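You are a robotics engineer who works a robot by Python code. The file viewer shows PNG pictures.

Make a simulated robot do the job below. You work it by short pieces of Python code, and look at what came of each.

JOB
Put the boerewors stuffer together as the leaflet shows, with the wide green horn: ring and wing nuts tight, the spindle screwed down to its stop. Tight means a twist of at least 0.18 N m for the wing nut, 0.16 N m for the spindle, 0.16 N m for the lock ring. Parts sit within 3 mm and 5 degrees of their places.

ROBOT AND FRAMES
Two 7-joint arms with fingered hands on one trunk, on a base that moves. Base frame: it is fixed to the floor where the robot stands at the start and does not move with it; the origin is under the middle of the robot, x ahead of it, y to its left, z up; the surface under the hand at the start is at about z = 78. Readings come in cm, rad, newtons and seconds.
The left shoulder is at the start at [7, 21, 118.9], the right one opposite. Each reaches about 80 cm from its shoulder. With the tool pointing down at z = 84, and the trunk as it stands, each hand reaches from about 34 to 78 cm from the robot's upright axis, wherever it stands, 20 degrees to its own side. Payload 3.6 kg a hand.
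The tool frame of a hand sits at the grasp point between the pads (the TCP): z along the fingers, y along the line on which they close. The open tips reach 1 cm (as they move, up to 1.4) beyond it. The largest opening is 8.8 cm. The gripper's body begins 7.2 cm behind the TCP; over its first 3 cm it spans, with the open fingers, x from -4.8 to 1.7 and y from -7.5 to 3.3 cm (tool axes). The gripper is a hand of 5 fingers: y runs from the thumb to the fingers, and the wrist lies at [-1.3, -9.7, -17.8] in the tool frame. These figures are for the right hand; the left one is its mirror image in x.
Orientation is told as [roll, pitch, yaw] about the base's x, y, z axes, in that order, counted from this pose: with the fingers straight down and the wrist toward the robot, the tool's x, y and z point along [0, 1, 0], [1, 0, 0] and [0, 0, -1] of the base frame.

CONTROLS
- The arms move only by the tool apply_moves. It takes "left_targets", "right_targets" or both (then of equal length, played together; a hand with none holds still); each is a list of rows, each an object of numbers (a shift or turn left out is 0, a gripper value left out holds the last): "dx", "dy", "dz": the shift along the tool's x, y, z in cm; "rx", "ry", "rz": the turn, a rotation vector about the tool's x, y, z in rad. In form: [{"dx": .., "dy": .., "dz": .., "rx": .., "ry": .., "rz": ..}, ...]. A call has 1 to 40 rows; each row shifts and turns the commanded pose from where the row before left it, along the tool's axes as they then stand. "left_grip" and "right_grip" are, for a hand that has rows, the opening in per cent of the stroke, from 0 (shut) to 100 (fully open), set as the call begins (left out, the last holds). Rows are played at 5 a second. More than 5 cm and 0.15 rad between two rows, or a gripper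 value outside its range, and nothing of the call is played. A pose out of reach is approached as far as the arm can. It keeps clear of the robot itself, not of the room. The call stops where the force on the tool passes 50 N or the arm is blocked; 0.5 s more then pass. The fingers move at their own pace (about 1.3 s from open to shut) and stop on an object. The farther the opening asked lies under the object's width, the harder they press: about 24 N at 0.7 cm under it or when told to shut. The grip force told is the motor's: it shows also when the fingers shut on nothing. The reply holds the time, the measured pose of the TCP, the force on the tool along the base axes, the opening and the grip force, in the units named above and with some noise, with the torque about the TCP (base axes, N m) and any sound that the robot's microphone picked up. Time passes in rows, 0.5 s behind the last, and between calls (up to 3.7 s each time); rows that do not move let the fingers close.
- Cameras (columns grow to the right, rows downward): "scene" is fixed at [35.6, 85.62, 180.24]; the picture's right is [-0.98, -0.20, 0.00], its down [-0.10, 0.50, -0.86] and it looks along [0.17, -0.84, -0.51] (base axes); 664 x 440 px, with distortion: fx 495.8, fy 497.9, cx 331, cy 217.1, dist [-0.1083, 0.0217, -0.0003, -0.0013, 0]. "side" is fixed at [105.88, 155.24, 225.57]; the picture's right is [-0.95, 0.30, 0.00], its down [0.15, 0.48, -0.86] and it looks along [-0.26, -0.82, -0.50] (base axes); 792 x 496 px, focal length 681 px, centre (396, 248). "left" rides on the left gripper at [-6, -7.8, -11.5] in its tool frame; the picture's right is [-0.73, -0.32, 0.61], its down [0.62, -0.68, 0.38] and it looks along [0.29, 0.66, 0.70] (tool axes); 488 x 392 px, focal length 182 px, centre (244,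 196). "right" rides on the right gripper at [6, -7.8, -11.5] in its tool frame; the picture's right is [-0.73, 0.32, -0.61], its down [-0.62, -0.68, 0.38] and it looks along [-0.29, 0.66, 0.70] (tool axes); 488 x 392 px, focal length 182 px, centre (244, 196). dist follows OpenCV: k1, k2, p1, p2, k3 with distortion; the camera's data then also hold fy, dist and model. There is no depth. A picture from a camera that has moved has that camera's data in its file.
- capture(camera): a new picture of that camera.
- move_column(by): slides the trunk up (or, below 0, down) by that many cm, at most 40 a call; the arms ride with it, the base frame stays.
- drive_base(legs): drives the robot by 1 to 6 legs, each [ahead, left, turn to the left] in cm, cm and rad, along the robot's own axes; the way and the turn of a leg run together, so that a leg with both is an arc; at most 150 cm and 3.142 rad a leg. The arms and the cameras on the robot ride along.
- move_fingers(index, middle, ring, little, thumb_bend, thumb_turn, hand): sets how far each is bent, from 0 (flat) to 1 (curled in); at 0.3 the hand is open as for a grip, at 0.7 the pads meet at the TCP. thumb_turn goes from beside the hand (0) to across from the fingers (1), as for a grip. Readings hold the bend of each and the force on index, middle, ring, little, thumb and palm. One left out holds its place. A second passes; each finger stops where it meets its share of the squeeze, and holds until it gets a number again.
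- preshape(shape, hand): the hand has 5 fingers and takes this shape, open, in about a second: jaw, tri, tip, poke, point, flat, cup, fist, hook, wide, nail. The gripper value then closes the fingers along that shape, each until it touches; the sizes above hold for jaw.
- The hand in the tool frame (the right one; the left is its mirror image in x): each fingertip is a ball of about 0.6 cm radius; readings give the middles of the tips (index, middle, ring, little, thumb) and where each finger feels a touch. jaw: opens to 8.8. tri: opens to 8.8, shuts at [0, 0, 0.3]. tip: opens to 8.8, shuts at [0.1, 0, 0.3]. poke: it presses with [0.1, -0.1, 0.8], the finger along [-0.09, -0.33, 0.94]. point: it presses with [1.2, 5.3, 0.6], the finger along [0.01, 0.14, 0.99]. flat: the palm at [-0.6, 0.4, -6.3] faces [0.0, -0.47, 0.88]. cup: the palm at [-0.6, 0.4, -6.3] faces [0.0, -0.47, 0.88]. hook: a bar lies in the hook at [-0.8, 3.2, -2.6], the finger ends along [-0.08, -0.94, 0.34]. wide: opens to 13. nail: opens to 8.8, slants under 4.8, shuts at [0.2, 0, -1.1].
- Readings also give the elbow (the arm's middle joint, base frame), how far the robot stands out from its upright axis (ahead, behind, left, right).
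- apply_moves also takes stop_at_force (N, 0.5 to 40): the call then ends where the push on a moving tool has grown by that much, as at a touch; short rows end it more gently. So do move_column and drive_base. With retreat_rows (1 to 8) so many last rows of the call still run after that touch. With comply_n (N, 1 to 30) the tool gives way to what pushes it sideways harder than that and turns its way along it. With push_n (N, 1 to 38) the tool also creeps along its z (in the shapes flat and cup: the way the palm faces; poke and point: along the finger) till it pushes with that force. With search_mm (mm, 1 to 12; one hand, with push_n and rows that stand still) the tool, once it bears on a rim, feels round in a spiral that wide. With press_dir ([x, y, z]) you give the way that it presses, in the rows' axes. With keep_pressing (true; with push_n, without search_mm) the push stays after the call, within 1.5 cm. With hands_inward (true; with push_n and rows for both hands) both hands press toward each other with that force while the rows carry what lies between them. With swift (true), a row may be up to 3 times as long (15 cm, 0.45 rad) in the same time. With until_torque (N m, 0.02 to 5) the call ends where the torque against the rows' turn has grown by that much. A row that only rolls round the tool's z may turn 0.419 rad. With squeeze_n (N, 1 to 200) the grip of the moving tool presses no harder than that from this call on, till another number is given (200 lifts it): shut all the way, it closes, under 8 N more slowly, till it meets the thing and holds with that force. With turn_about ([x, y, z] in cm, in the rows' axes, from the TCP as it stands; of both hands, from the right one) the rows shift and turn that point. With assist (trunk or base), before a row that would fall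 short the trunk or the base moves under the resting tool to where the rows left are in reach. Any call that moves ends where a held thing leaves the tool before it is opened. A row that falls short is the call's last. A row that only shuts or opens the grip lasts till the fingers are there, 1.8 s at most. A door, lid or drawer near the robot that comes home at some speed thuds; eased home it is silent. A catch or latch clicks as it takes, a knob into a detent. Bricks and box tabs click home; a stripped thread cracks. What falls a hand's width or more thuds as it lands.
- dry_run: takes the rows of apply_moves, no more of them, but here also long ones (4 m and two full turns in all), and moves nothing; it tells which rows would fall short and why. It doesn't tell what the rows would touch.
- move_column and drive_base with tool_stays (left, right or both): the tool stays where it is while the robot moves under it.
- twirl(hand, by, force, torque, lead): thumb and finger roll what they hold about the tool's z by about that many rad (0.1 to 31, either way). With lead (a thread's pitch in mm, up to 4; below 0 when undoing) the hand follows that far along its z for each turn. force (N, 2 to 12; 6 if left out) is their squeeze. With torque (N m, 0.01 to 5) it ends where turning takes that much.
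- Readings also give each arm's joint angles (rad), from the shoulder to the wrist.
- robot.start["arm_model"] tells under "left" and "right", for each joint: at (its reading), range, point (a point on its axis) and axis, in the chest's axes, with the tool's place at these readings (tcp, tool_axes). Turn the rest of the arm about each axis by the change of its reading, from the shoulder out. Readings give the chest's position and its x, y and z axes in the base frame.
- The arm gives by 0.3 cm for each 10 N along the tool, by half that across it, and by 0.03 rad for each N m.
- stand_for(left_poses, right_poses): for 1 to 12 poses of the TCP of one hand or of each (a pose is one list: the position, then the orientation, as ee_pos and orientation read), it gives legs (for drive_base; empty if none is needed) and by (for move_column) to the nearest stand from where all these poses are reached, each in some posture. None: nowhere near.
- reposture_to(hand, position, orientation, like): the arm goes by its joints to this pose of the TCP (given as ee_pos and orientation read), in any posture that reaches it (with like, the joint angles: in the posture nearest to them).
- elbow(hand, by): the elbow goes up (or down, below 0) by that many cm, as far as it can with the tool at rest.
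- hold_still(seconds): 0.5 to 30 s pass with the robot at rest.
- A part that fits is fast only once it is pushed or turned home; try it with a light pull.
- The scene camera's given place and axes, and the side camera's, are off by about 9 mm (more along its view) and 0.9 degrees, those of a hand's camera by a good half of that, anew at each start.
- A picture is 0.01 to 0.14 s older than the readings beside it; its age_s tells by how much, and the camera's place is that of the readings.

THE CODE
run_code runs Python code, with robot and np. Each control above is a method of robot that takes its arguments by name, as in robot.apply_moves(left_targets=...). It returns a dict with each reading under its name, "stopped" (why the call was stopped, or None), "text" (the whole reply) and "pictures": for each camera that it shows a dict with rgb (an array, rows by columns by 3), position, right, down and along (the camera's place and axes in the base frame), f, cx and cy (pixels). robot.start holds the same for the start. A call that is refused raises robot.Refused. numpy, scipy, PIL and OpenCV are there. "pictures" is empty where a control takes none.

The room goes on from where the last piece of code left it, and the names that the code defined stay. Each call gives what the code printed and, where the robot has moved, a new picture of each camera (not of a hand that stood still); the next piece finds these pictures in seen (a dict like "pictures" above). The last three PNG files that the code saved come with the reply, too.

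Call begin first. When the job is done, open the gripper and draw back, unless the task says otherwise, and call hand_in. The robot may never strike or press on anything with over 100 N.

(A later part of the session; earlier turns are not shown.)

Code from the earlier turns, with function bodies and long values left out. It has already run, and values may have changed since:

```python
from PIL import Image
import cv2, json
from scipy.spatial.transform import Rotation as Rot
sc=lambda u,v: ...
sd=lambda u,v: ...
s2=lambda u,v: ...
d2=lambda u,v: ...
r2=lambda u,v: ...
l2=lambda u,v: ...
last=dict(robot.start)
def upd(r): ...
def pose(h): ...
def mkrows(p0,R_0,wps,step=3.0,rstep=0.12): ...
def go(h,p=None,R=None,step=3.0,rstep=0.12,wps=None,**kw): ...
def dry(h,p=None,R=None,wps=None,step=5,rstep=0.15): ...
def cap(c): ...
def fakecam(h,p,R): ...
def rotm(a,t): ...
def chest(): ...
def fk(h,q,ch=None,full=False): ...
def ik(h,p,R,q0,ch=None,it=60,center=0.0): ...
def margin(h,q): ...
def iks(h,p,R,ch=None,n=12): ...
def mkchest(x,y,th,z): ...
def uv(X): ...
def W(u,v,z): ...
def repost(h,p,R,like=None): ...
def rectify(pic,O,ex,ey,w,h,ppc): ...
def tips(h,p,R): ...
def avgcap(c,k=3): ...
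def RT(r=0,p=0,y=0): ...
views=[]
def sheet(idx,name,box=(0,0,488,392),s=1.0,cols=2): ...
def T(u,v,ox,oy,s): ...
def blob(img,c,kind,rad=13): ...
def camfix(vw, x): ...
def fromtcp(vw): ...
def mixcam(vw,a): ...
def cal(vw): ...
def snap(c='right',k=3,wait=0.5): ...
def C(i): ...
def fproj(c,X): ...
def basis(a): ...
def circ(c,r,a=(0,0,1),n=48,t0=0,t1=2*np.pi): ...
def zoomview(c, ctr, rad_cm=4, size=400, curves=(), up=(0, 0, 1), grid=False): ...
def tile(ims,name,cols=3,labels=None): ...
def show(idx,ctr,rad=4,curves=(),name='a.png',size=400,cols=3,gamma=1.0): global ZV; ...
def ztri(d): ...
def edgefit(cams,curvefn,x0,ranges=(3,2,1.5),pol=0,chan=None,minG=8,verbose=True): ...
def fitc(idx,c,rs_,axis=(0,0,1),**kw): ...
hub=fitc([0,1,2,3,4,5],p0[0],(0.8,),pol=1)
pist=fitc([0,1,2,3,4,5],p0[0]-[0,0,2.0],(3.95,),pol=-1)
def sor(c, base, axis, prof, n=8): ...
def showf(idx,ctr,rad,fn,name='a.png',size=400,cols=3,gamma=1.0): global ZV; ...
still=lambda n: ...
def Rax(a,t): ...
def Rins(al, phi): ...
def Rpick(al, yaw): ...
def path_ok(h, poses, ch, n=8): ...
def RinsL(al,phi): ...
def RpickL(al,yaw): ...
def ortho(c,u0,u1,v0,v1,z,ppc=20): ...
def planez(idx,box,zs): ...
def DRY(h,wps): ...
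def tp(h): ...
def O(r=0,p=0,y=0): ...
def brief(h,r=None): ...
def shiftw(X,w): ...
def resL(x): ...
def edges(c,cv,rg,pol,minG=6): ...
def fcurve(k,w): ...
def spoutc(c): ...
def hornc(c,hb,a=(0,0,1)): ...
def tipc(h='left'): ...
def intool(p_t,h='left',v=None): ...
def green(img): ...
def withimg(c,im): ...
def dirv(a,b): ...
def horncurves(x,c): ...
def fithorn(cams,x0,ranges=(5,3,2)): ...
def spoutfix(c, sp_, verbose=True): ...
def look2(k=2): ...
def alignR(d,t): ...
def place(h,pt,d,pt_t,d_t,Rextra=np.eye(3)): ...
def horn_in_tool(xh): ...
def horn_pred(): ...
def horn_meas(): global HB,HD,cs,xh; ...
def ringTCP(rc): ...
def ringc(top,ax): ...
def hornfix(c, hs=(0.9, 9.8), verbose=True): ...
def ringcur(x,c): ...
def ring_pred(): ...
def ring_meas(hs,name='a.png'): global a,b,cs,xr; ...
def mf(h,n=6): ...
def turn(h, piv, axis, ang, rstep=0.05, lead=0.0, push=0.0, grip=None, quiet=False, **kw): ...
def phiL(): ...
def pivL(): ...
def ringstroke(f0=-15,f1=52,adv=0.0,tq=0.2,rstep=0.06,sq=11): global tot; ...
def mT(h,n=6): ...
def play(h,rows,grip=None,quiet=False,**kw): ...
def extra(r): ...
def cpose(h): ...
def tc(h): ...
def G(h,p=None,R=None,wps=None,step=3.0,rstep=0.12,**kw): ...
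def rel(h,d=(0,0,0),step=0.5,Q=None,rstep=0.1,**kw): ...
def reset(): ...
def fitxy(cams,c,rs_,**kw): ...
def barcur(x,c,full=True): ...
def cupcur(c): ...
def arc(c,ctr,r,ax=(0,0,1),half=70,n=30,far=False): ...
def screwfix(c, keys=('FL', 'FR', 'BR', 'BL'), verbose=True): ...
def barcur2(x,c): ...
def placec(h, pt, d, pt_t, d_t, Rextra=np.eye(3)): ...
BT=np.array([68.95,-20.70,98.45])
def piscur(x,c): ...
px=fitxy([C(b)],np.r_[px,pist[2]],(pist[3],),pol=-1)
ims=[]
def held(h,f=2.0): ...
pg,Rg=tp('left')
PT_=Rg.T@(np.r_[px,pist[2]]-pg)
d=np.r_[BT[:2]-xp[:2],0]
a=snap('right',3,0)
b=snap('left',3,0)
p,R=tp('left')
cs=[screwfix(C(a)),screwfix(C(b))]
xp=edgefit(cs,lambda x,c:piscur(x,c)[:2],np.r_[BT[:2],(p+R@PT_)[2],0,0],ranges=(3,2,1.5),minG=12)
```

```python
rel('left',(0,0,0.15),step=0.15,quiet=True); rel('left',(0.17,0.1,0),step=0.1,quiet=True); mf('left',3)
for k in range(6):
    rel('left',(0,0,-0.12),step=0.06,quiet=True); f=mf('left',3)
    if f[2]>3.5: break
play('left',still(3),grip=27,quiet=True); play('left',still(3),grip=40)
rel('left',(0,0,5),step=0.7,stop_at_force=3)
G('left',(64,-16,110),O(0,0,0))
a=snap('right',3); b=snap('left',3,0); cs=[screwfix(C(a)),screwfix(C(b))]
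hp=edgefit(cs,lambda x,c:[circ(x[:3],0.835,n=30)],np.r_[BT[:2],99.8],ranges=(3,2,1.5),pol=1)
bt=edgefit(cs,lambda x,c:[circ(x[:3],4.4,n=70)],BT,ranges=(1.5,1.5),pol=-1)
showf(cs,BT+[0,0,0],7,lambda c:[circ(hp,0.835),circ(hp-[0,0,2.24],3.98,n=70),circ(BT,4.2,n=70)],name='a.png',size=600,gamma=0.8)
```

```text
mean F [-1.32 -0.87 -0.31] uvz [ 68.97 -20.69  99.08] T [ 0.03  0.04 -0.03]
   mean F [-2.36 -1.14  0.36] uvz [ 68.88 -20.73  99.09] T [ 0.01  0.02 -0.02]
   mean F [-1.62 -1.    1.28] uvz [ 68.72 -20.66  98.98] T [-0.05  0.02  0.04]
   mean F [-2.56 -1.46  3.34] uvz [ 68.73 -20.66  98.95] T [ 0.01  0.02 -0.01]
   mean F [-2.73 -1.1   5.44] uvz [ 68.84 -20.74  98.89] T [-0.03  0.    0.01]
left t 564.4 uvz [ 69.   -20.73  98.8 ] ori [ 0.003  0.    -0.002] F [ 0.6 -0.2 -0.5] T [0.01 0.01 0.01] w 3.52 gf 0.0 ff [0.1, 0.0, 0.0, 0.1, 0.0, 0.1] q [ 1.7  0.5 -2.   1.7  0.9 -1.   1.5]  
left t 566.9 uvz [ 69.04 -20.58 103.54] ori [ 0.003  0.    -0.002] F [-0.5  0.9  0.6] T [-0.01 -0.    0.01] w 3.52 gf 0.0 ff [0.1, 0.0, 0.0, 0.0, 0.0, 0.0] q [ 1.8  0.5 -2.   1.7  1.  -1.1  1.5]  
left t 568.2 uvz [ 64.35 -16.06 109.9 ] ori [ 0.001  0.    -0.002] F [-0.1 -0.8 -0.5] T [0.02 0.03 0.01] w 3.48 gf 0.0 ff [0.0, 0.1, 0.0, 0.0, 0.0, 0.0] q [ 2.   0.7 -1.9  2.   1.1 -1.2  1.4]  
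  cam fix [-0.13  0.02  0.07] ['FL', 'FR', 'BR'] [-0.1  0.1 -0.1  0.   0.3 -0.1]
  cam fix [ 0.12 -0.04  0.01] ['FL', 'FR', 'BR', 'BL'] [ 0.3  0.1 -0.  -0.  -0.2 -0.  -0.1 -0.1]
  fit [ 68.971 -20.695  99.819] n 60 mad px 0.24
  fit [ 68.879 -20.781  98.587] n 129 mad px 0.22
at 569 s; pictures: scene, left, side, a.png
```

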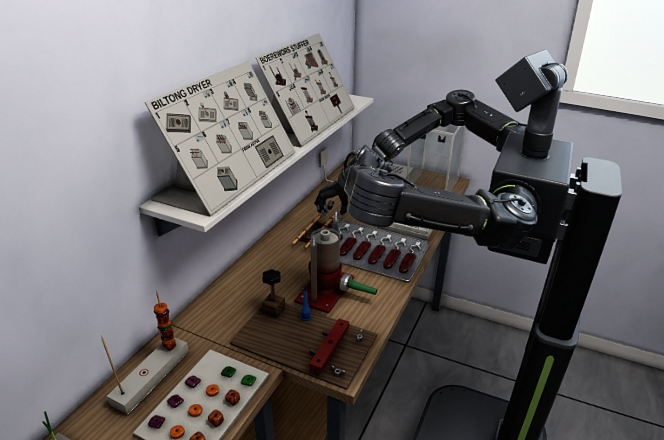

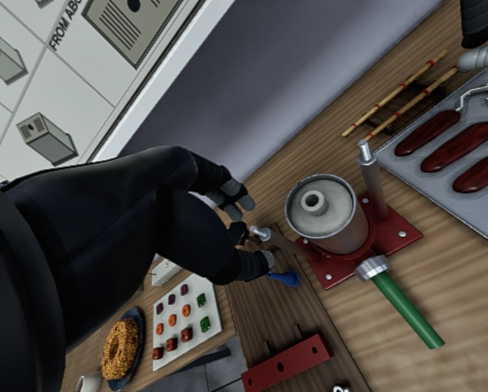

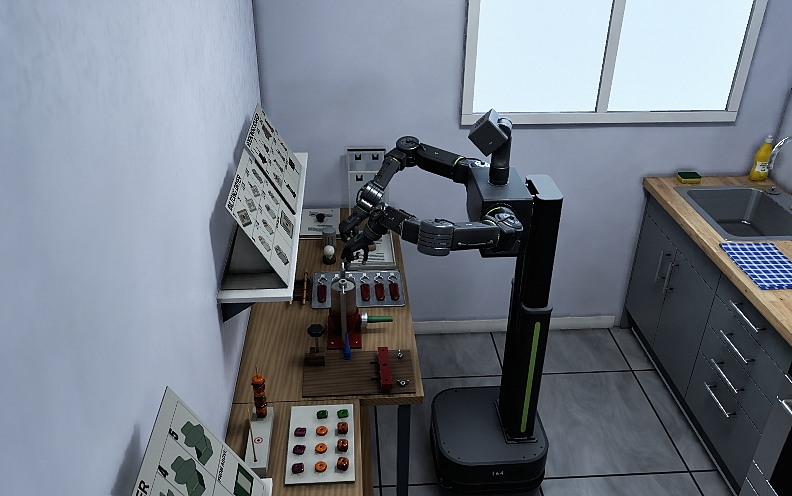

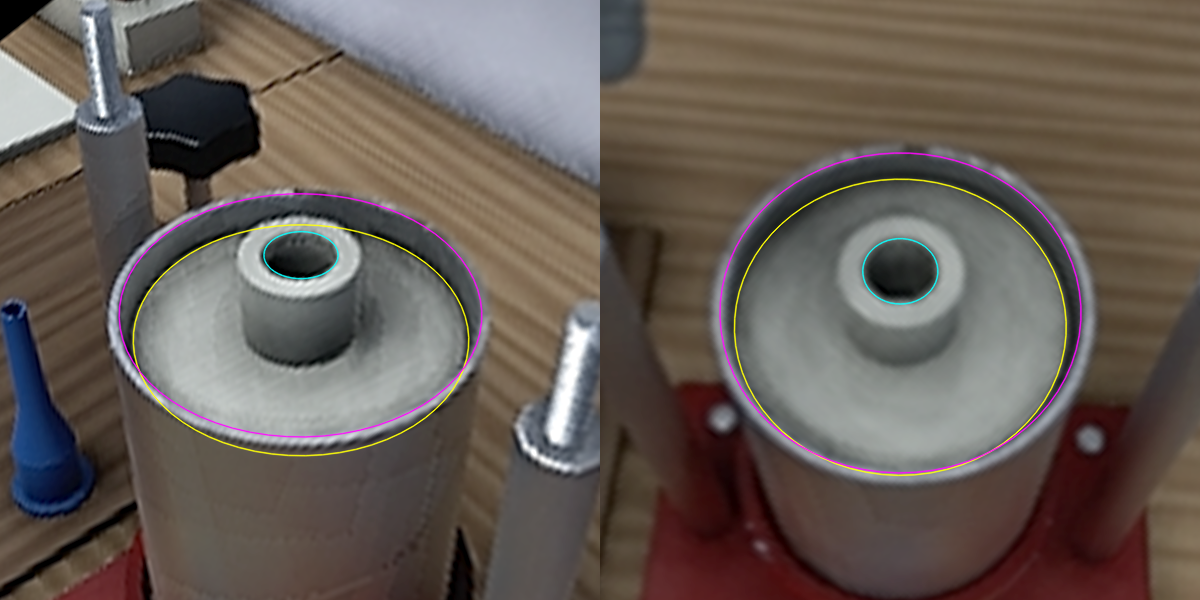

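```python
G('left',(58,2,104),O(0,0,0))
upd(robot.preshape(shape='jaw',hand='left'))
G('left',(55.9,2.4,88),O(0,0,0.017),grip=58); b=snap('left',3)
def barcv(x,c,z=82.0):
    ctr=np.array([x[0],x[1],z]); e=np.array([-np.sin(x[2]),np.cos(x[2]),0]); w=np.array([np.cos(x[2]),np.sin(x[2]),0]); t=np.linspace(-9.3,9.3,40)[:,None]
    return [circ(ctr+7.5*e,0.5,n=16),circ(ctr,0.65,n=16),circ(ctr-7.5*e,0.5,n=16),ctr+t*e+x[3]*w,ctr+t*e-x[3]*w]
xbar=edgefit([C(i) for i in (1,2,3,4,5,13)],barcv,[55.95,2.66,0.017,1.8],ranges=(3,2,1.5),chan=(1,-.5,-.5),minG=10)
xb2=edgefit([C(b)],lambda x,c:barcv(np.r_[x,xbar[2:]],c),xbar[:2],ranges=(3,2,1.5),chan=(1,-.5,-.5),minG=10)
showf([9,18,b],(56,-3,81),7,lambda c:barcv(xbar,c)+barcv(xbar,c,80.0)[3:],name='a.png',size=500,gamma=0.7)
print(tp('left')[0],last['left_fingertips'])
```

```text
left t 571.4 uvz [ 57.94   1.74 103.76] ori [ 0.001  0.    -0.002] F [ 0.2 -0.1  0.1] T [-0.04 -0.05 -0.02] w 3.48 gf 0.1 ff [0.0, 0.0, 0.1, 0.1, 0.1, 0.0] q [ 1.9  1.3 -2.1  2.2  0.9 -1.   1.1]  
left t 574.2 uvz [55.93  2.31 87.9 ] ori [ 0.003 -0.004  0.015] F [ 0.4  0.8 -0.3] T [0.02 0.01 0.  ] w 5.12 gf 0.1 ff [0.0, 0.1, 0.0, 0.1, 0.0, 0.1] q [ 1.4  1.2 -2.1  2.1  0.3 -0.8  1.5]  
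  fit [55.945  2.657  0.016  1.687] n 725 mad px 0.25
  fit [55.865  2.709] n 63 mad px 0.29
[55.933  2.292 87.92 ] [[-0.52, 3.15, 0.39], [0.85, 3.11, 0.35], [2.31, 3.18, -0.07], [3.56, 3.47, -0.97], [0.03, -3.31, 0.22]]
at 575 s; pictures: scene, left, side, a.png
```

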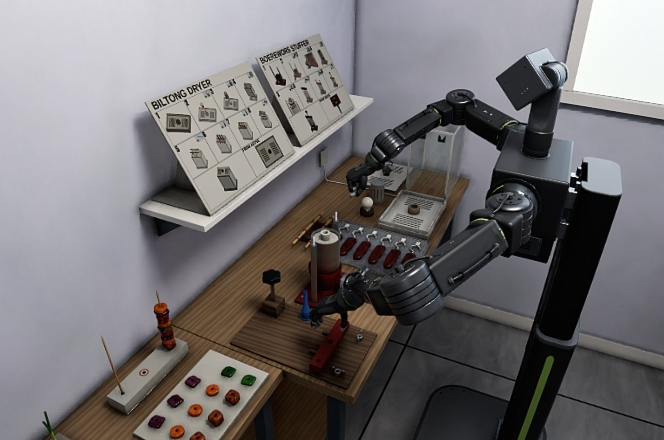

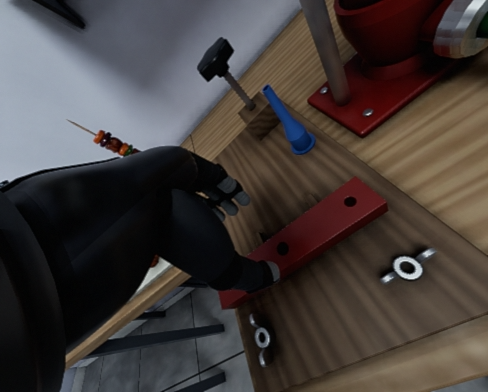

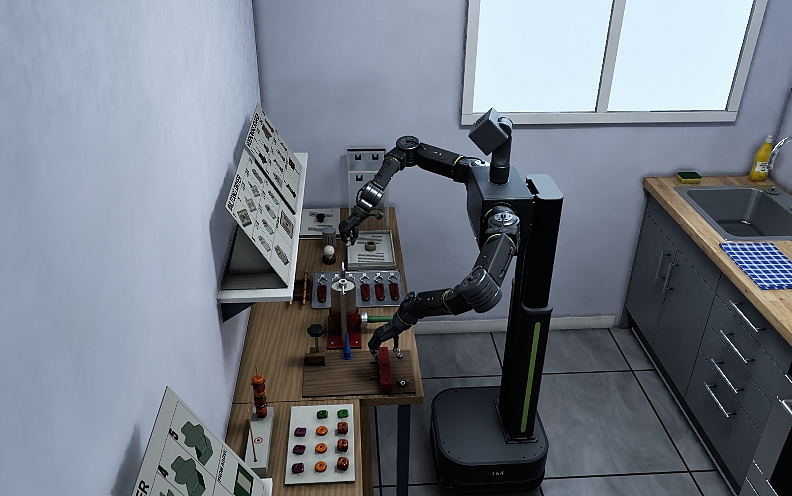

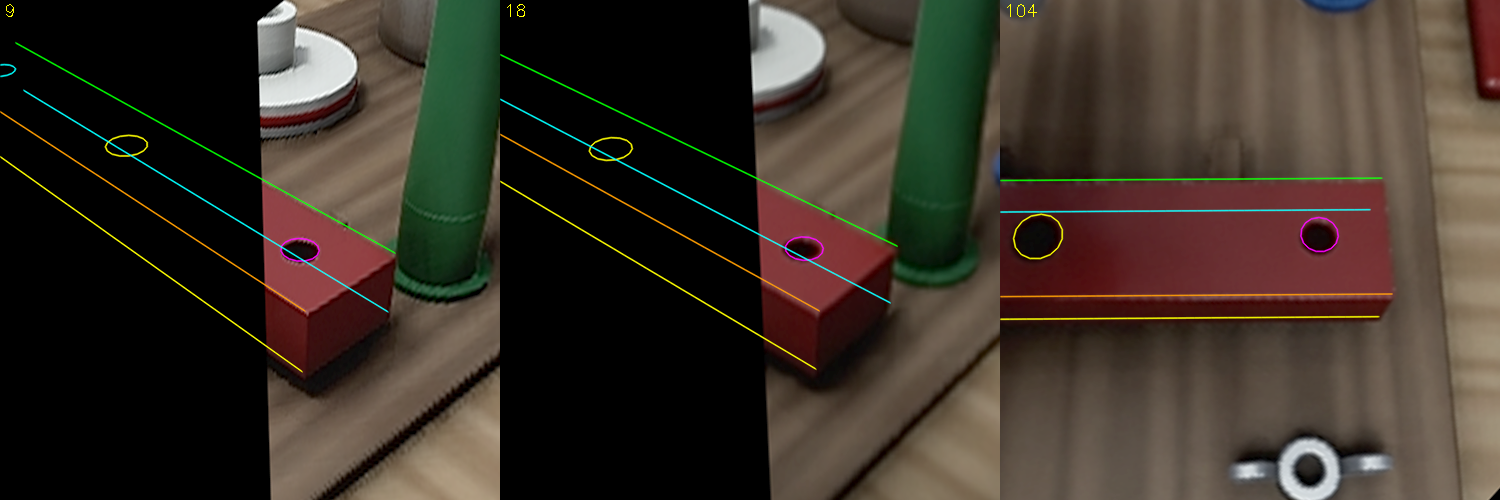

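```python
p,R=tp('left'); rel('left',(xb2[0]-p[0],xb2[1]-0.2-p[1],81.3-p[2]),step=0.5,stop_at_force=3)
def closesteps(h,gs,sq,fmin):
    for g in gs:
        r=play(h,still(3),grip=g,squeeze_n=sq,quiet=True); print(g,'w',last[h+'_grip_width'],'gf',last[h+'_grasp_force'],last[h+'_finger forces'],r.get(h+'_touch'))
        if last[h+'_finger forces'][4]>fmin: break
closesteps('left',(46,41,37,33,29),16,12)
b=snap('left',3,0); pg,Rg=tp('left')
if held('left'):
    rel('left',(0,0,1.5),step=0.3); mf('left',4); b1=snap('left',3,0)
    tile([cv2.resize((255*(views[i]['rgb']/255.)**0.7).astype('u1'),None,fx=1.4,fy=1.4,interpolation=cv2.INTER_CUBIC) for i in (b,b1)],'a.png',2)
```

```text
left t 578.0 uvz [55.95  2.7  81.39] ori [ 0.003 -0.004  0.015] F [-0.1 -0.5 -0.5] T [-0.03 -0.02  0.  ] w 5.12 gf 0.1 ff [0.2, 0.0, 0.0, 0.0, 0.0, 0.0] q [ 1.2  1.1 -2.1  1.9  0.2 -0.7  1.7]  
46 w 4.05 gf 0.1 [0.1, 0.1, 0.1, 0.0, 0.0, 0.1] None
41 w 3.64 gf 0.0 [0.0, 0.0, 0.1, 0.0, 0.1, 0.0] None
37 w 3.35 gf 0.1 [0.2, 0.2, 0.0, 0.0, 0.2, 0.1] None
33 w 2.99 gf 5.3 [2.7, 1.5, 0.9, 0.2, 3.8, 0.0] [[-0.52, 1.69, 0.41], [0.96, 1.75, 0.31], [2.28, 1.76, 0.01], None, [-0.01, -1.73, 0.18]]
29 w 2.82 gf 9.3 [6.1, 3.7, 1.6, 0.9, 10.3, 0.1] [[-0.49, 1.72, 0.31], [0.91, 1.67, 0.27], [2.31, 1.74, 0.09], [3.69, 1.65, -0.7], [-0.03, -1.74, 0.19]]
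left t 585.4 uvz [55.95  2.61 82.84] ori [ 0.003 -0.004  0.015] F [-0.8 -0.5 -3.6] T [-0.02  0.01  0.  ] w 2.78 gf 7.5 ff [3.9, 2.4, 1.4, 0.3, 7.8, 0.1] q [ 1.3  1.1 -2.1  1.9  0.2 -0.7  1.7]  
   mean F [-0.05 -0.04 -3.64] uvz [55.95  2.62 82.83] T [ 0.01 -0.01  0.  ]
at 586 s; pictures: scene, left, side, a.png
```

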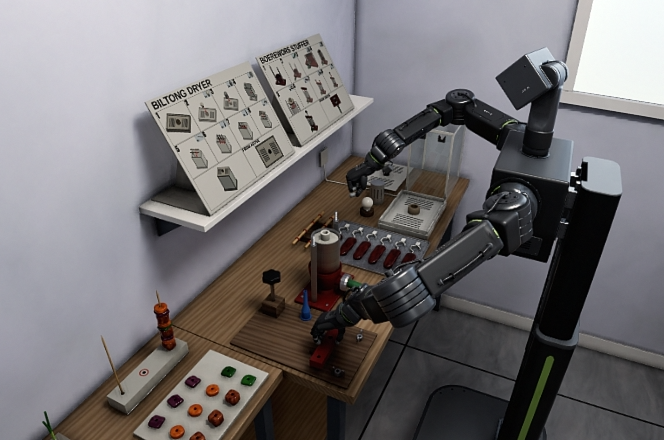

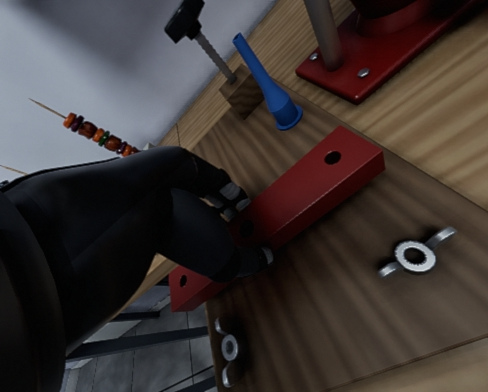

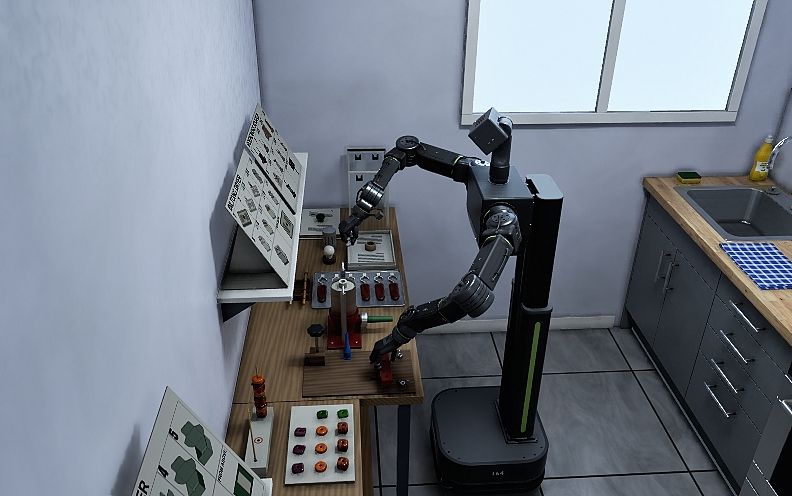

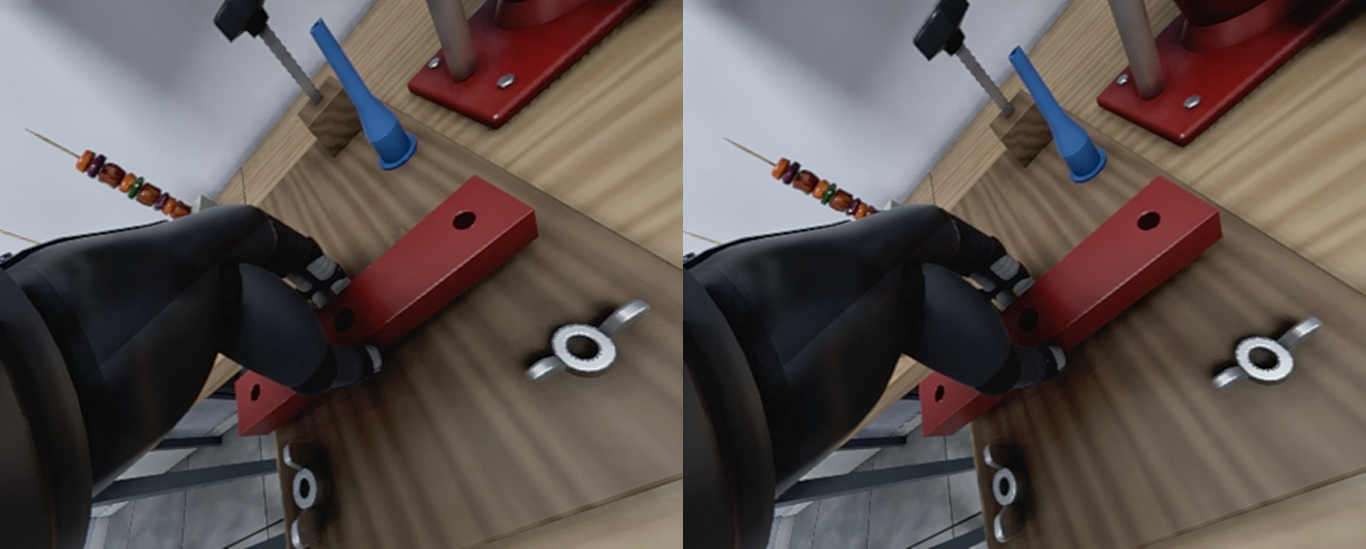

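```python
play('left',still(3),grip=0,squeeze_n=15)
G('right',(66,-40.5,101),O(0,-0.1,0.45),quiet=True)
BC_=Rg.T@(np.r_[xb2,82.0]-pg); BE_=Rg.T@np.array([-np.sin(xbar[2]),np.cos(xbar[2]),0]); BN_=Rg.T@np.array([0,0,1.])
G('left',wps=[((56,2.5,100),None),((58,0,108),None)],step=2)
if held('left'):
    G('left',wps=[((61,-20.7,108),O(0,0,-0.003)),((68.9,-20.8,108),None)],step=2)
    G('left',(68.9,-20.8,105.6),None,step=0.5,stop_at_force=3)
a=snap('right',3); b=snap('left',3,0)
def barframe(x):
    Rb=Rot.from_rotvec(x[3:6]).as_matrix(); return x[:3],Rb[:,1],Rb[:,0],Rb[:,2]
def barcv6(x,c):
    ctr,e,w,nz=barframe(x); out=[]
    if c['h']=='left':
        t=np.linspace(-9.2,-1.5,25)[:,None]
        out=[circ(ctr+7.5*e,0.5,nz,n=20),circ(ctr,0.65,nz,n=16),circ(ctr-7.5*e,0.5,nz,n=30),ctr+t*e+1.7*w,ctr+t*e-1.7*w,ctr+t*e-1.7*w-2.1*nz,ctr-9.35*e+np.linspace(-1.6,1.6,10)[:,None]*w]
    else:
        t=np.r_[np.linspace(-9.2,-2,20),np.linspace(2.5,9,16)][:,None]
        out=[circ(ctr+7.5*e,0.5,nz,n=20),circ(ctr-7.5*e,0.5,nz,n=30),ctr+t[:20]*e+1.7*w,ctr+t*e-1.7*w,ctr+t*e-1.7*w-2.1*nz,ctr-9.35*e+np.linspace(-1.6,1.6,10)[:,None]*w,ctr-9.35*e-2.1*nz+np.linspace(-1.6,1.6,10)[:,None]*w]
    return out
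def bar_pred():
    p,R=tp('left'); e=R@BE_; nz=R@BN_; return np.r_[p+R@BC_,Rot.from_matrix(np.array([np.cross(e,nz),e,nz]).T).as_rotvec()]
SL=np.array([68.96,-13.185,103.05]); SR=np.array([68.92,-28.18,103.05])
def studcv(c): return sor(c,SL,(0,0,1),[(-3.1,0.4),(0,0.4)])+sor(c,SR,(0,0,1),[(-3.1,0.4),(0,0.4)])+[circ(SL-[0,0,3.09],0.9),circ(SR-[0,0,3.09],0.9)]
cs=[screwfix(C(a)),screwfix(C(b))]
print(bar_pred()); xbb=edgefit(cs,barcv6,bar_pred(),ranges=(4,2.5,1.5),minG=10)
showf(cs,(68.95,-21.5,103.5),11,lambda c:barcv6(xbb,c)+studcv(c),name='a.png',size=750,gamma=0.7)
```

```text
left t 587.2 uvz [55.95  2.62 82.83] ori [ 0.003 -0.004  0.015] F [ 0.2  0.1 -4.5] T [-0.04  0.01  0.01] w 2.75 gf 14.5 ff [7.8, 4.0, 2.0, 0.4, 13.7, 0.1] q [ 1.3  1.1 -2.1  1.9  0.2 -0.7  1.7]  
left t 591.5 uvz [ 58.13  -0.01 107.98] ori [ 0.003 -0.004  0.015] F [-0.1  0.4 -3. ] T [-0.02 -0.   -0.02] w 2.71 gf 15.3 ff [7.9, 4.1, 1.9, 0.2, 13.7, 0.0] q [ 1.8  1.3 -1.9  2.3  1.  -1.1  1.1]  
left t 595.8 uvz [ 69.17 -20.62 107.87] ori [-0.002 -0.003 -0.001] F [-0.1 -0.5 -3.4] T [ 0.    0.   -0.01] w 2.71 gf 15.7 ff [8.0, 4.1, 2.0, 0.2, 13.7, 0.1] q [ 1.9  0.5 -2.   1.8  1.1 -1.1  1.4]  
left t 597.3 uvz [ 69.19 -20.82 105.51] ori [-0.002 -0.003 -0.001] F [ 0.6 -0.6 -3.4] T [ 0.   -0.01 -0.01] w 2.71 gf 15.3 ff [8.0, 4.1, 1.8, 0.0, 13.5, 0.1] q [ 1.8  0.5 -2.   1.7  1.1 -1.1  1.5]  
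  cam fix [-0.08 -0.03 -0.01] ['FL', 'FR', 'BR'] [-0.   0.1 -0.2 -0.1  0.2  0. ]
  cam fix [0.07 0.   0.05] ['FL', 'FR', 'BR'] [-0.   0.2 -0.5  0.1  0.7 -0.5]
[ 69.081 -20.814 106.09   -0.005   0.001   0.001]
  fit [ 69.221 -20.839 105.947   0.012   0.003   0.022] n 231 mad px 0.24
at 598 s; pictures: scene, right, left, side, a.png
```

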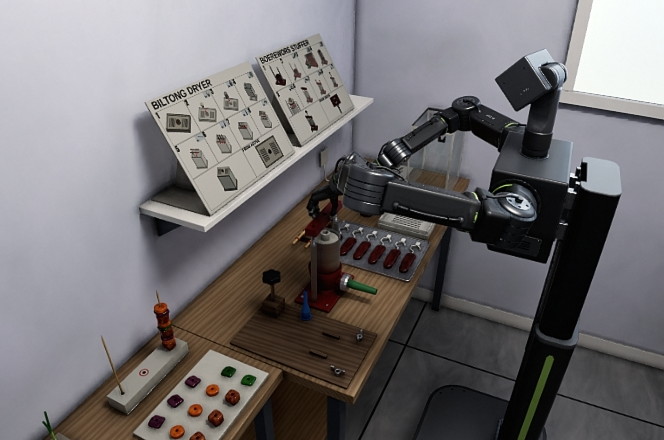

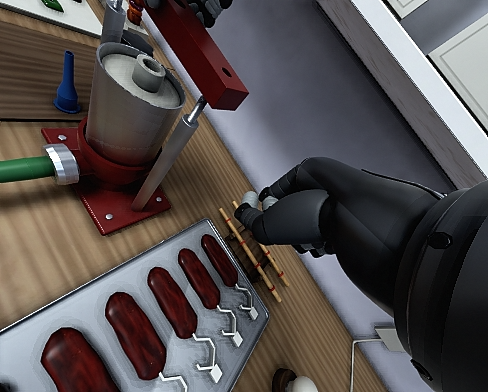

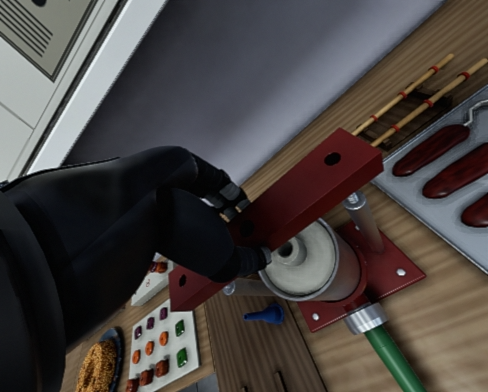

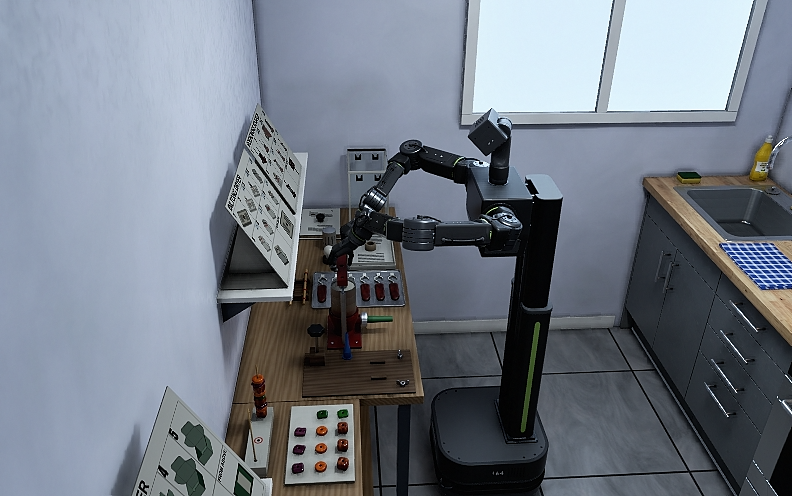

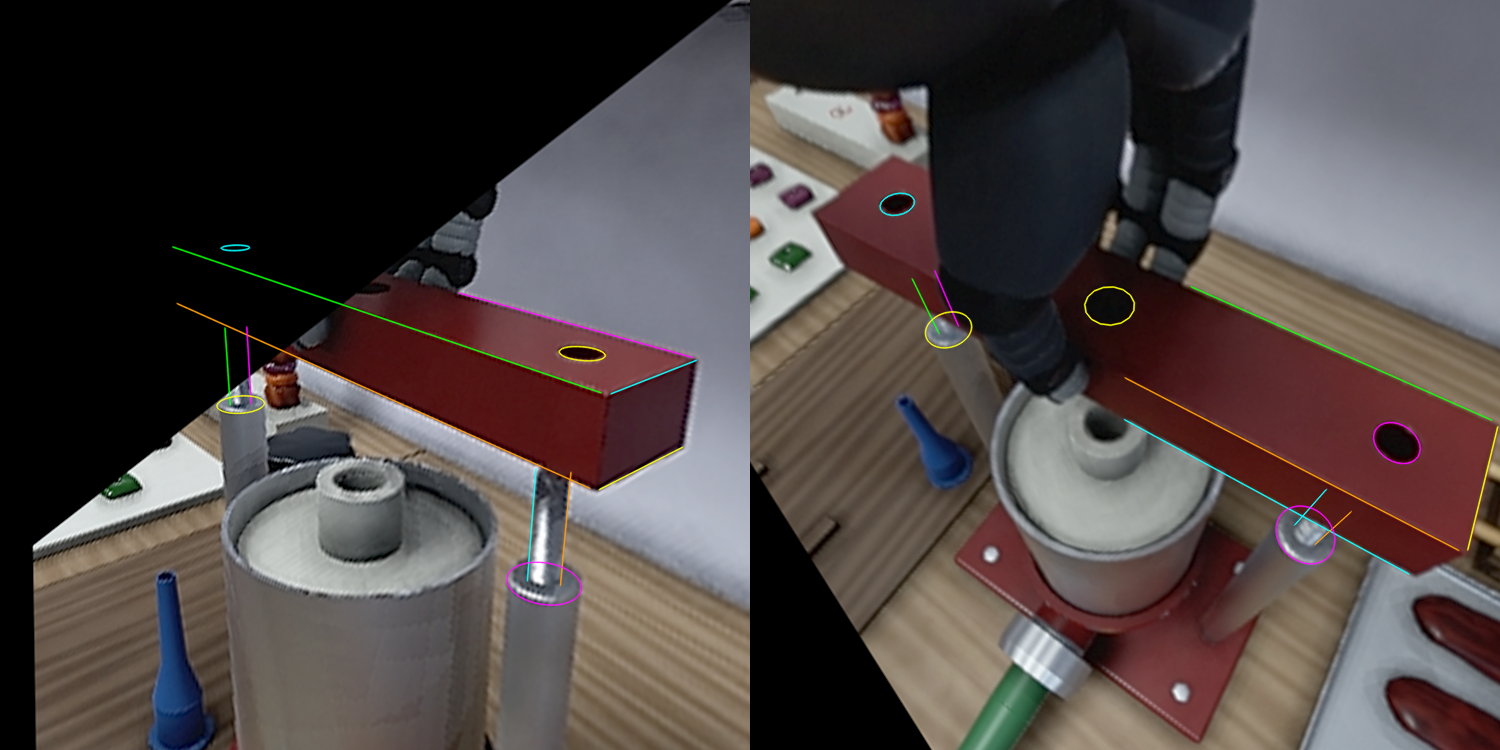

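```python
def bar_to(xbb,ctr_t,yaw=-0.003):
    Q=Rax((0,0,1),yaw)@Rot.from_rotvec(xbb[3:]).as_matrix().T
    p,R=tp('left'); pc_,Rc_=tc('left'); pn=np.array(ctr_t)+Q@(p-xbb[:3]); return pc_+pn-p,Q@Rc_
def bar_meas():
    global xbb,cs,BC_,BE_,BN_
    a=snap('right',3); b=snap('left',3,0); cs=[screwfix(C(a),verbose=False),screwfix(C(b),verbose=False)]
    xbb=edgefit(cs,barcv6,bar_pred(),ranges=(3,2,1.5),minG=10); bar_store()
def bar_store():
    global BC_,BE_,BN_
    p,R=tp('left'); ctr,e,w,nz=barframe(xbb); BC_,BE_,BN_=R.T@(ctr-p),R.T@e,R.T@nz
bar_store(); TB=np.array([68.93,-20.68,105.45])
for k in range(3):
    pt,Rt=bar_to(xbb,TB); G('left',pt,Rt,step=0.2,rstep=0.01,quiet=True); bar_meas()
    if np.abs(xbb[:2]-TB[:2]).max()<0.08 and abs(xbb[5]+0.003)<0.008: break
showf(cs,(68.95,-21.5,103.5),11,lambda c:barcv6(xbb,c)+studcv(c),name='a.png',size=600,gamma=0.7)
G('left',tc('left')[0]+[0,0,-3.9],None,step=0.13,stop_at_force=3); mf('left',4)
```

```text
fit [ 68.99  -20.587 105.43    0.007   0.005  -0.007] n 229 mad px 0.24
  fit [ 68.888 -20.741 105.425  -0.001   0.001  -0.006] n 232 mad px 0.25
left t 605.3 uvz [ 68.71 -20.65 102.48] ori [-0.014 -0.006 -0.022] F [ 0.2 -0.4 -3.9] T [-0.01 -0.   -0.07] w 2.68 gf 15.3 ff [7.8, 4.5, 2.6, 0.1, 13.8, 0.1] q [ 1.8  0.5 -2.   1.8  1.  -1.   1.5] STOP stopped in row 22 (left hand): the force on the tool changed by as much as was asked; the commanded pose now lies on the row's line, as far along as the tool got
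   mean F [ 2.18 -0.6  -3.59] uvz [ 68.7  -20.63 102.49] T [ 0.02 -0.04 -0.07]
at 606 s; pictures: scene, left, side, a.png
```

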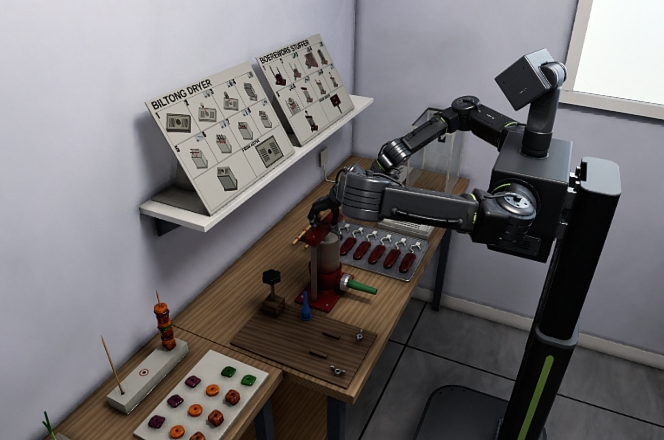

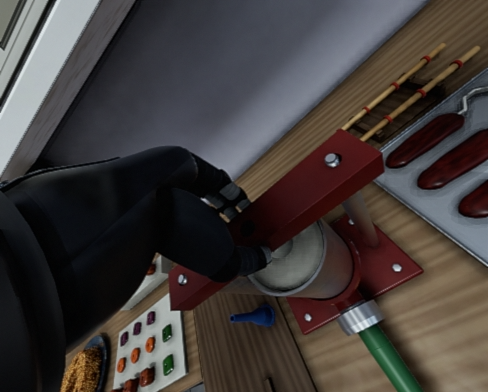

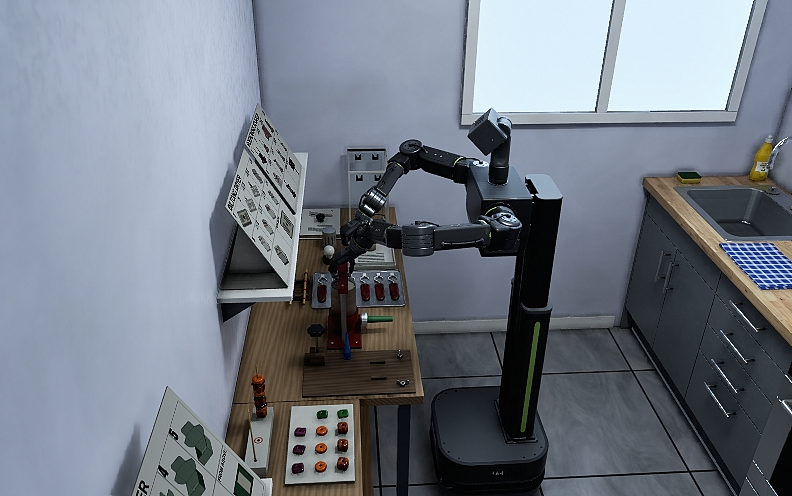

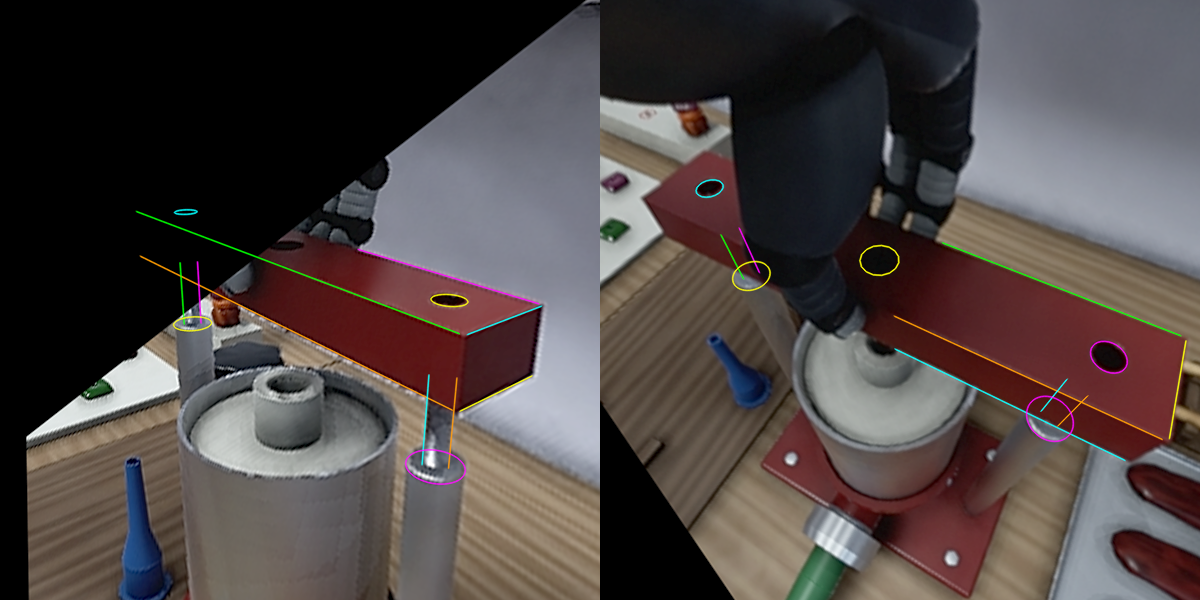

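```python
rel('left',(0.12,-0.02,0),step=0.06,quiet=True); mf('left',3)
rel('left',(0,0,-1.4),step=0.1,stop_at_force=5); mf('left',3)
for k in range(5):
    rel('left',(0,0,-0.12),step=0.06,quiet=True); f=mf('left',3)
    if f[2]>3: break
a=snap('right',3); b=snap('left',3,0); cs=[screwfix(C(a),verbose=False),screwfix(C(b),verbose=False)]
xbb=edgefit(cs,barcv6,bar_pred(),ranges=(3,2,1.5),minG=10)
showf(cs,(68.95,-21.5,101.5),11,lambda c:barcv6(xbb,c)[:2],name='a.png',size=700,gamma=0.7)
```

```text
mean F [-0.9   0.5  -4.13] uvz [ 68.96 -20.68 102.47] T [ 0.04 -0.02  0.  ]
left t 610.6 uvz [ 68.82 -20.75 101.95] ori [-0.015 -0.007 -0.02 ] F [ 0.3 -0.3 -2.2] T [-0.01  0.06 -0.03] w 2.72 gf 14.6 ff [9.0, 4.0, 2.2, 0.0, 14.8, 0.0] q [ 1.8  0.5 -2.   1.8  1.  -1.   1.5] STOP stopped in row 11 (left hand): the force on the tool changed by as much as was asked; the commanded pose now lies on the row's line, as far along as the tool got
   mean F [ 0.09  0.35 -2.2 ] uvz [ 68.82 -20.75 101.95] T [-0.02  0.01 -0.05]
   mean F [ 0.12 -0.13 -1.16] uvz [ 68.82 -20.75 101.94] T [-0.03  0.03 -0.03]
   mean F [0.35 0.   3.11] uvz [ 68.82 -20.75 101.9 ] T [-0.02  0.03  0.  ]
  fit [ 69.036 -20.819 102.126  -0.014  -0.001  -0.009] n 205 mad px 0.19
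at 614 s; pictures: scene, left, side, a.png
```

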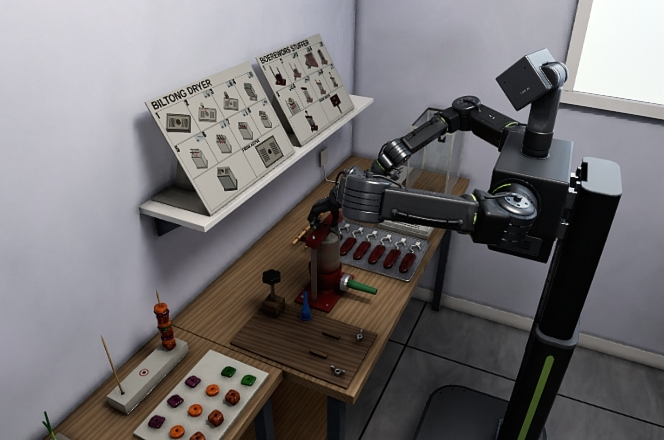

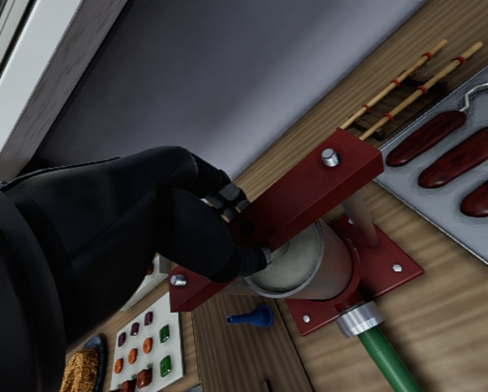

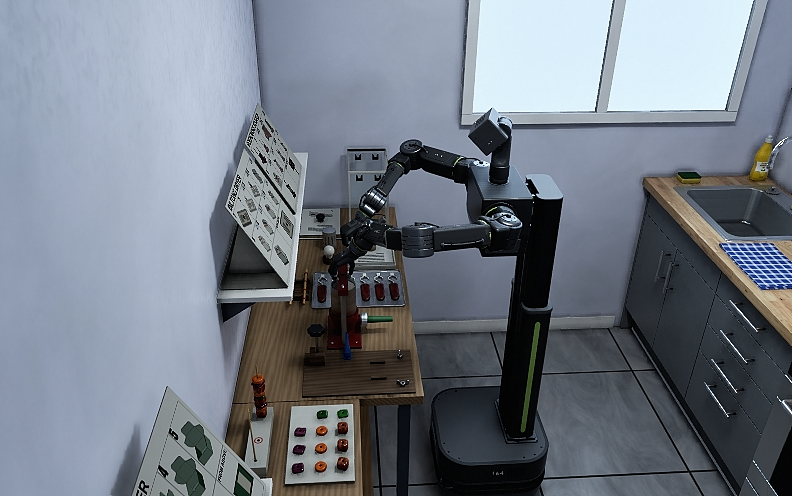

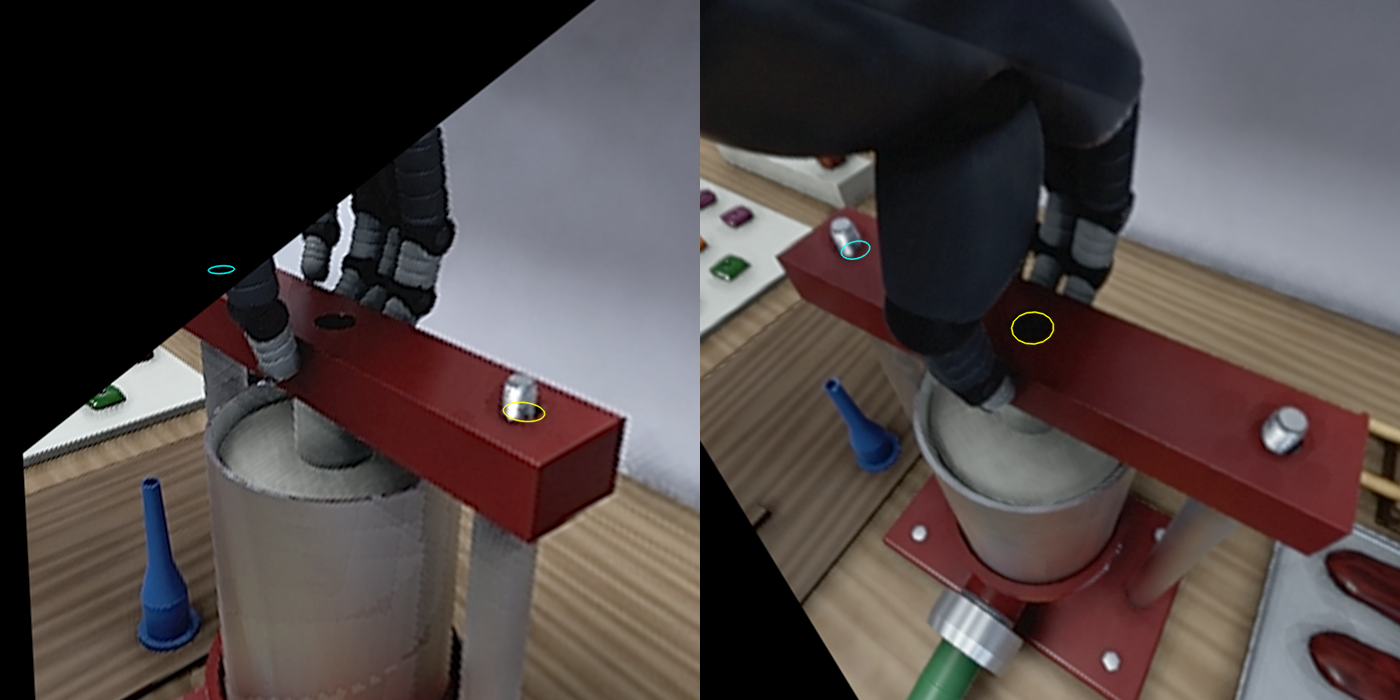

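```python
play('left',still(3),grip=40,quiet=True); play('left',still(2),grip=58,quiet=True)
rel('left',(0,0,4),step=0.7,stop_at_force=3)
G('left',(63,-14,112),O(0,0,0))
a=snap('right',3); b=snap('left',3,0); cs=[screwfix(C(a),verbose=False),screwfix(C(b),verbose=False)]
def barall(x,c):
    ctr,e,w,nz=barframe(x); t=np.linspace(-9.2,9.2 if c['h']=='left' else 2,40)[:,None]
    return [circ(ctr,0.65,nz,n=16),ctr+t*e+1.7*w,ctr+t*e-1.7*w,ctr+t*e-1.7*w-2.1*nz,ctr-9.35*e+np.linspace(-1.6,1.6,10)[:,None]*w]
xbb=edgefit(cs,barall,[68.95,-20.7,102.1,0,0,0],ranges=(3,2,1.5),minG=10)
showf(cs,(68.95,-21.5,101.5),11,lambda c:barall(xbb,c)[:1],name='a.png',size=600,gamma=0.7)
Image.fromarray(np.vstack([np.hstack([ortho(C(i),47.5,53.5,v-3,v+3,80.5,50) for i in idx]) for v,idx in ((9.29,(1,2,3,13)),(-4.63,(0,1,2,104)))])).save('b.png')
def yawrange(h,p,ch,q0):
    q,ep,er=ik(h,np.array(p,float),O(0,0,0),q0,ch,center=0.5)
    if ep>0.3: return None
    out=[]
    for s_ in (1,-1):
        qq=q.copy(); y=0
        while abs(y)<3.2:
            q2,ep,er=ik(h,np.array(p,float),O(0,0,y+s_*0.1),qq,ch,it=14,center=0.3)
            if ep>0.3 or er>0.02: break
            qq=q2;y+=s_*0.1
        out.append(round(y,1))
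    return out
for bu,bv in ((11.6,-27.2),(11.6,-40),(17,-40),(17,-50)):
  for z in (125,132,139):
    ch=mkchest(bu,bv,0,z); print(bu,bv,z,[yawrange('left',p,ch,last['left_joint angles']) for p in ((68.95,-13.2,104),(68.95,-28.2,104),(68.95,-20.7,113))])
```

```text
left t 619.4 uvz [ 68.75 -20.78 105.58] ori [-0.015 -0.007 -0.02 ] F [0.1 0.2 0.5] T [0.01 0.01 0.  ] w 5.17 gf 0.0 ff [0.1, 0.0, 0.0, 0.0, 0.1, 0.1] q [ 1.8  0.5 -2.   1.8  1.1 -1.1  1.5]  
left t 620.8 uvz [ 62.9  -13.9  111.68] ori [-0.007 -0.002 -0.004] F [ 0.2 -0.4  0.1] T [-0.02 -0.    0.  ] w 5.18 gf 0.1 ff [0.0, 0.1, 0.0, 0.1, 0.0, 0.1] q [ 2.   0.8 -1.9  2.1  1.2 -1.2  1.4]  
  fit [ 68.954 -20.778 102.246  -0.003   0.003  -0.002] n 288 mad px 0.24
11.6 -27.2 125 [[1.4, -1.9], [1.0, -2.0], [1.1, -1.8]]
11.6 -27.2 132 [[1.4, -1.9], [1.0, -2.0], [1.2, -1.9]]
11.6 -27.2 139 [[1.4, -1.9], [0.9, -2.0], [1.2, -2.0]]
11.6 -40 125 [[1.5, -1.6], [1.3, -1.9], [1.3, -1.6]]
11.6 -40 132 [[1.6, -1.7], [1.4, -2.0], [1.4, -1.7]]
11.6 -40 139 [[1.6, -1.7], [1.3, -2.0], [1.5, -1.8]]
17 -40 125 [[1.5, -1.8], [1.6, -2.1], [1.4, -1.8]]
17 -40 132 [[1.8, -1.9], [1.7, -2.2], [1.5, -1.9]]
17 -40 139 [[0.7, -2.0], [1.7, -2.3], [1.7, -2.1]]
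17 -50 125 [[0.7, -1.5], [1.6, -1.9], [1.2, -1.5]]
17 -50 132 [[0.8, -1.6], [1.8, -2.0], [1.4, -1.6]]
17 -50 139 [[1.0, -1.7], [1.9, -2.1], [1.7, -1.8]]
at 621 s; pictures: scene, left, side, a.png, b.png
```

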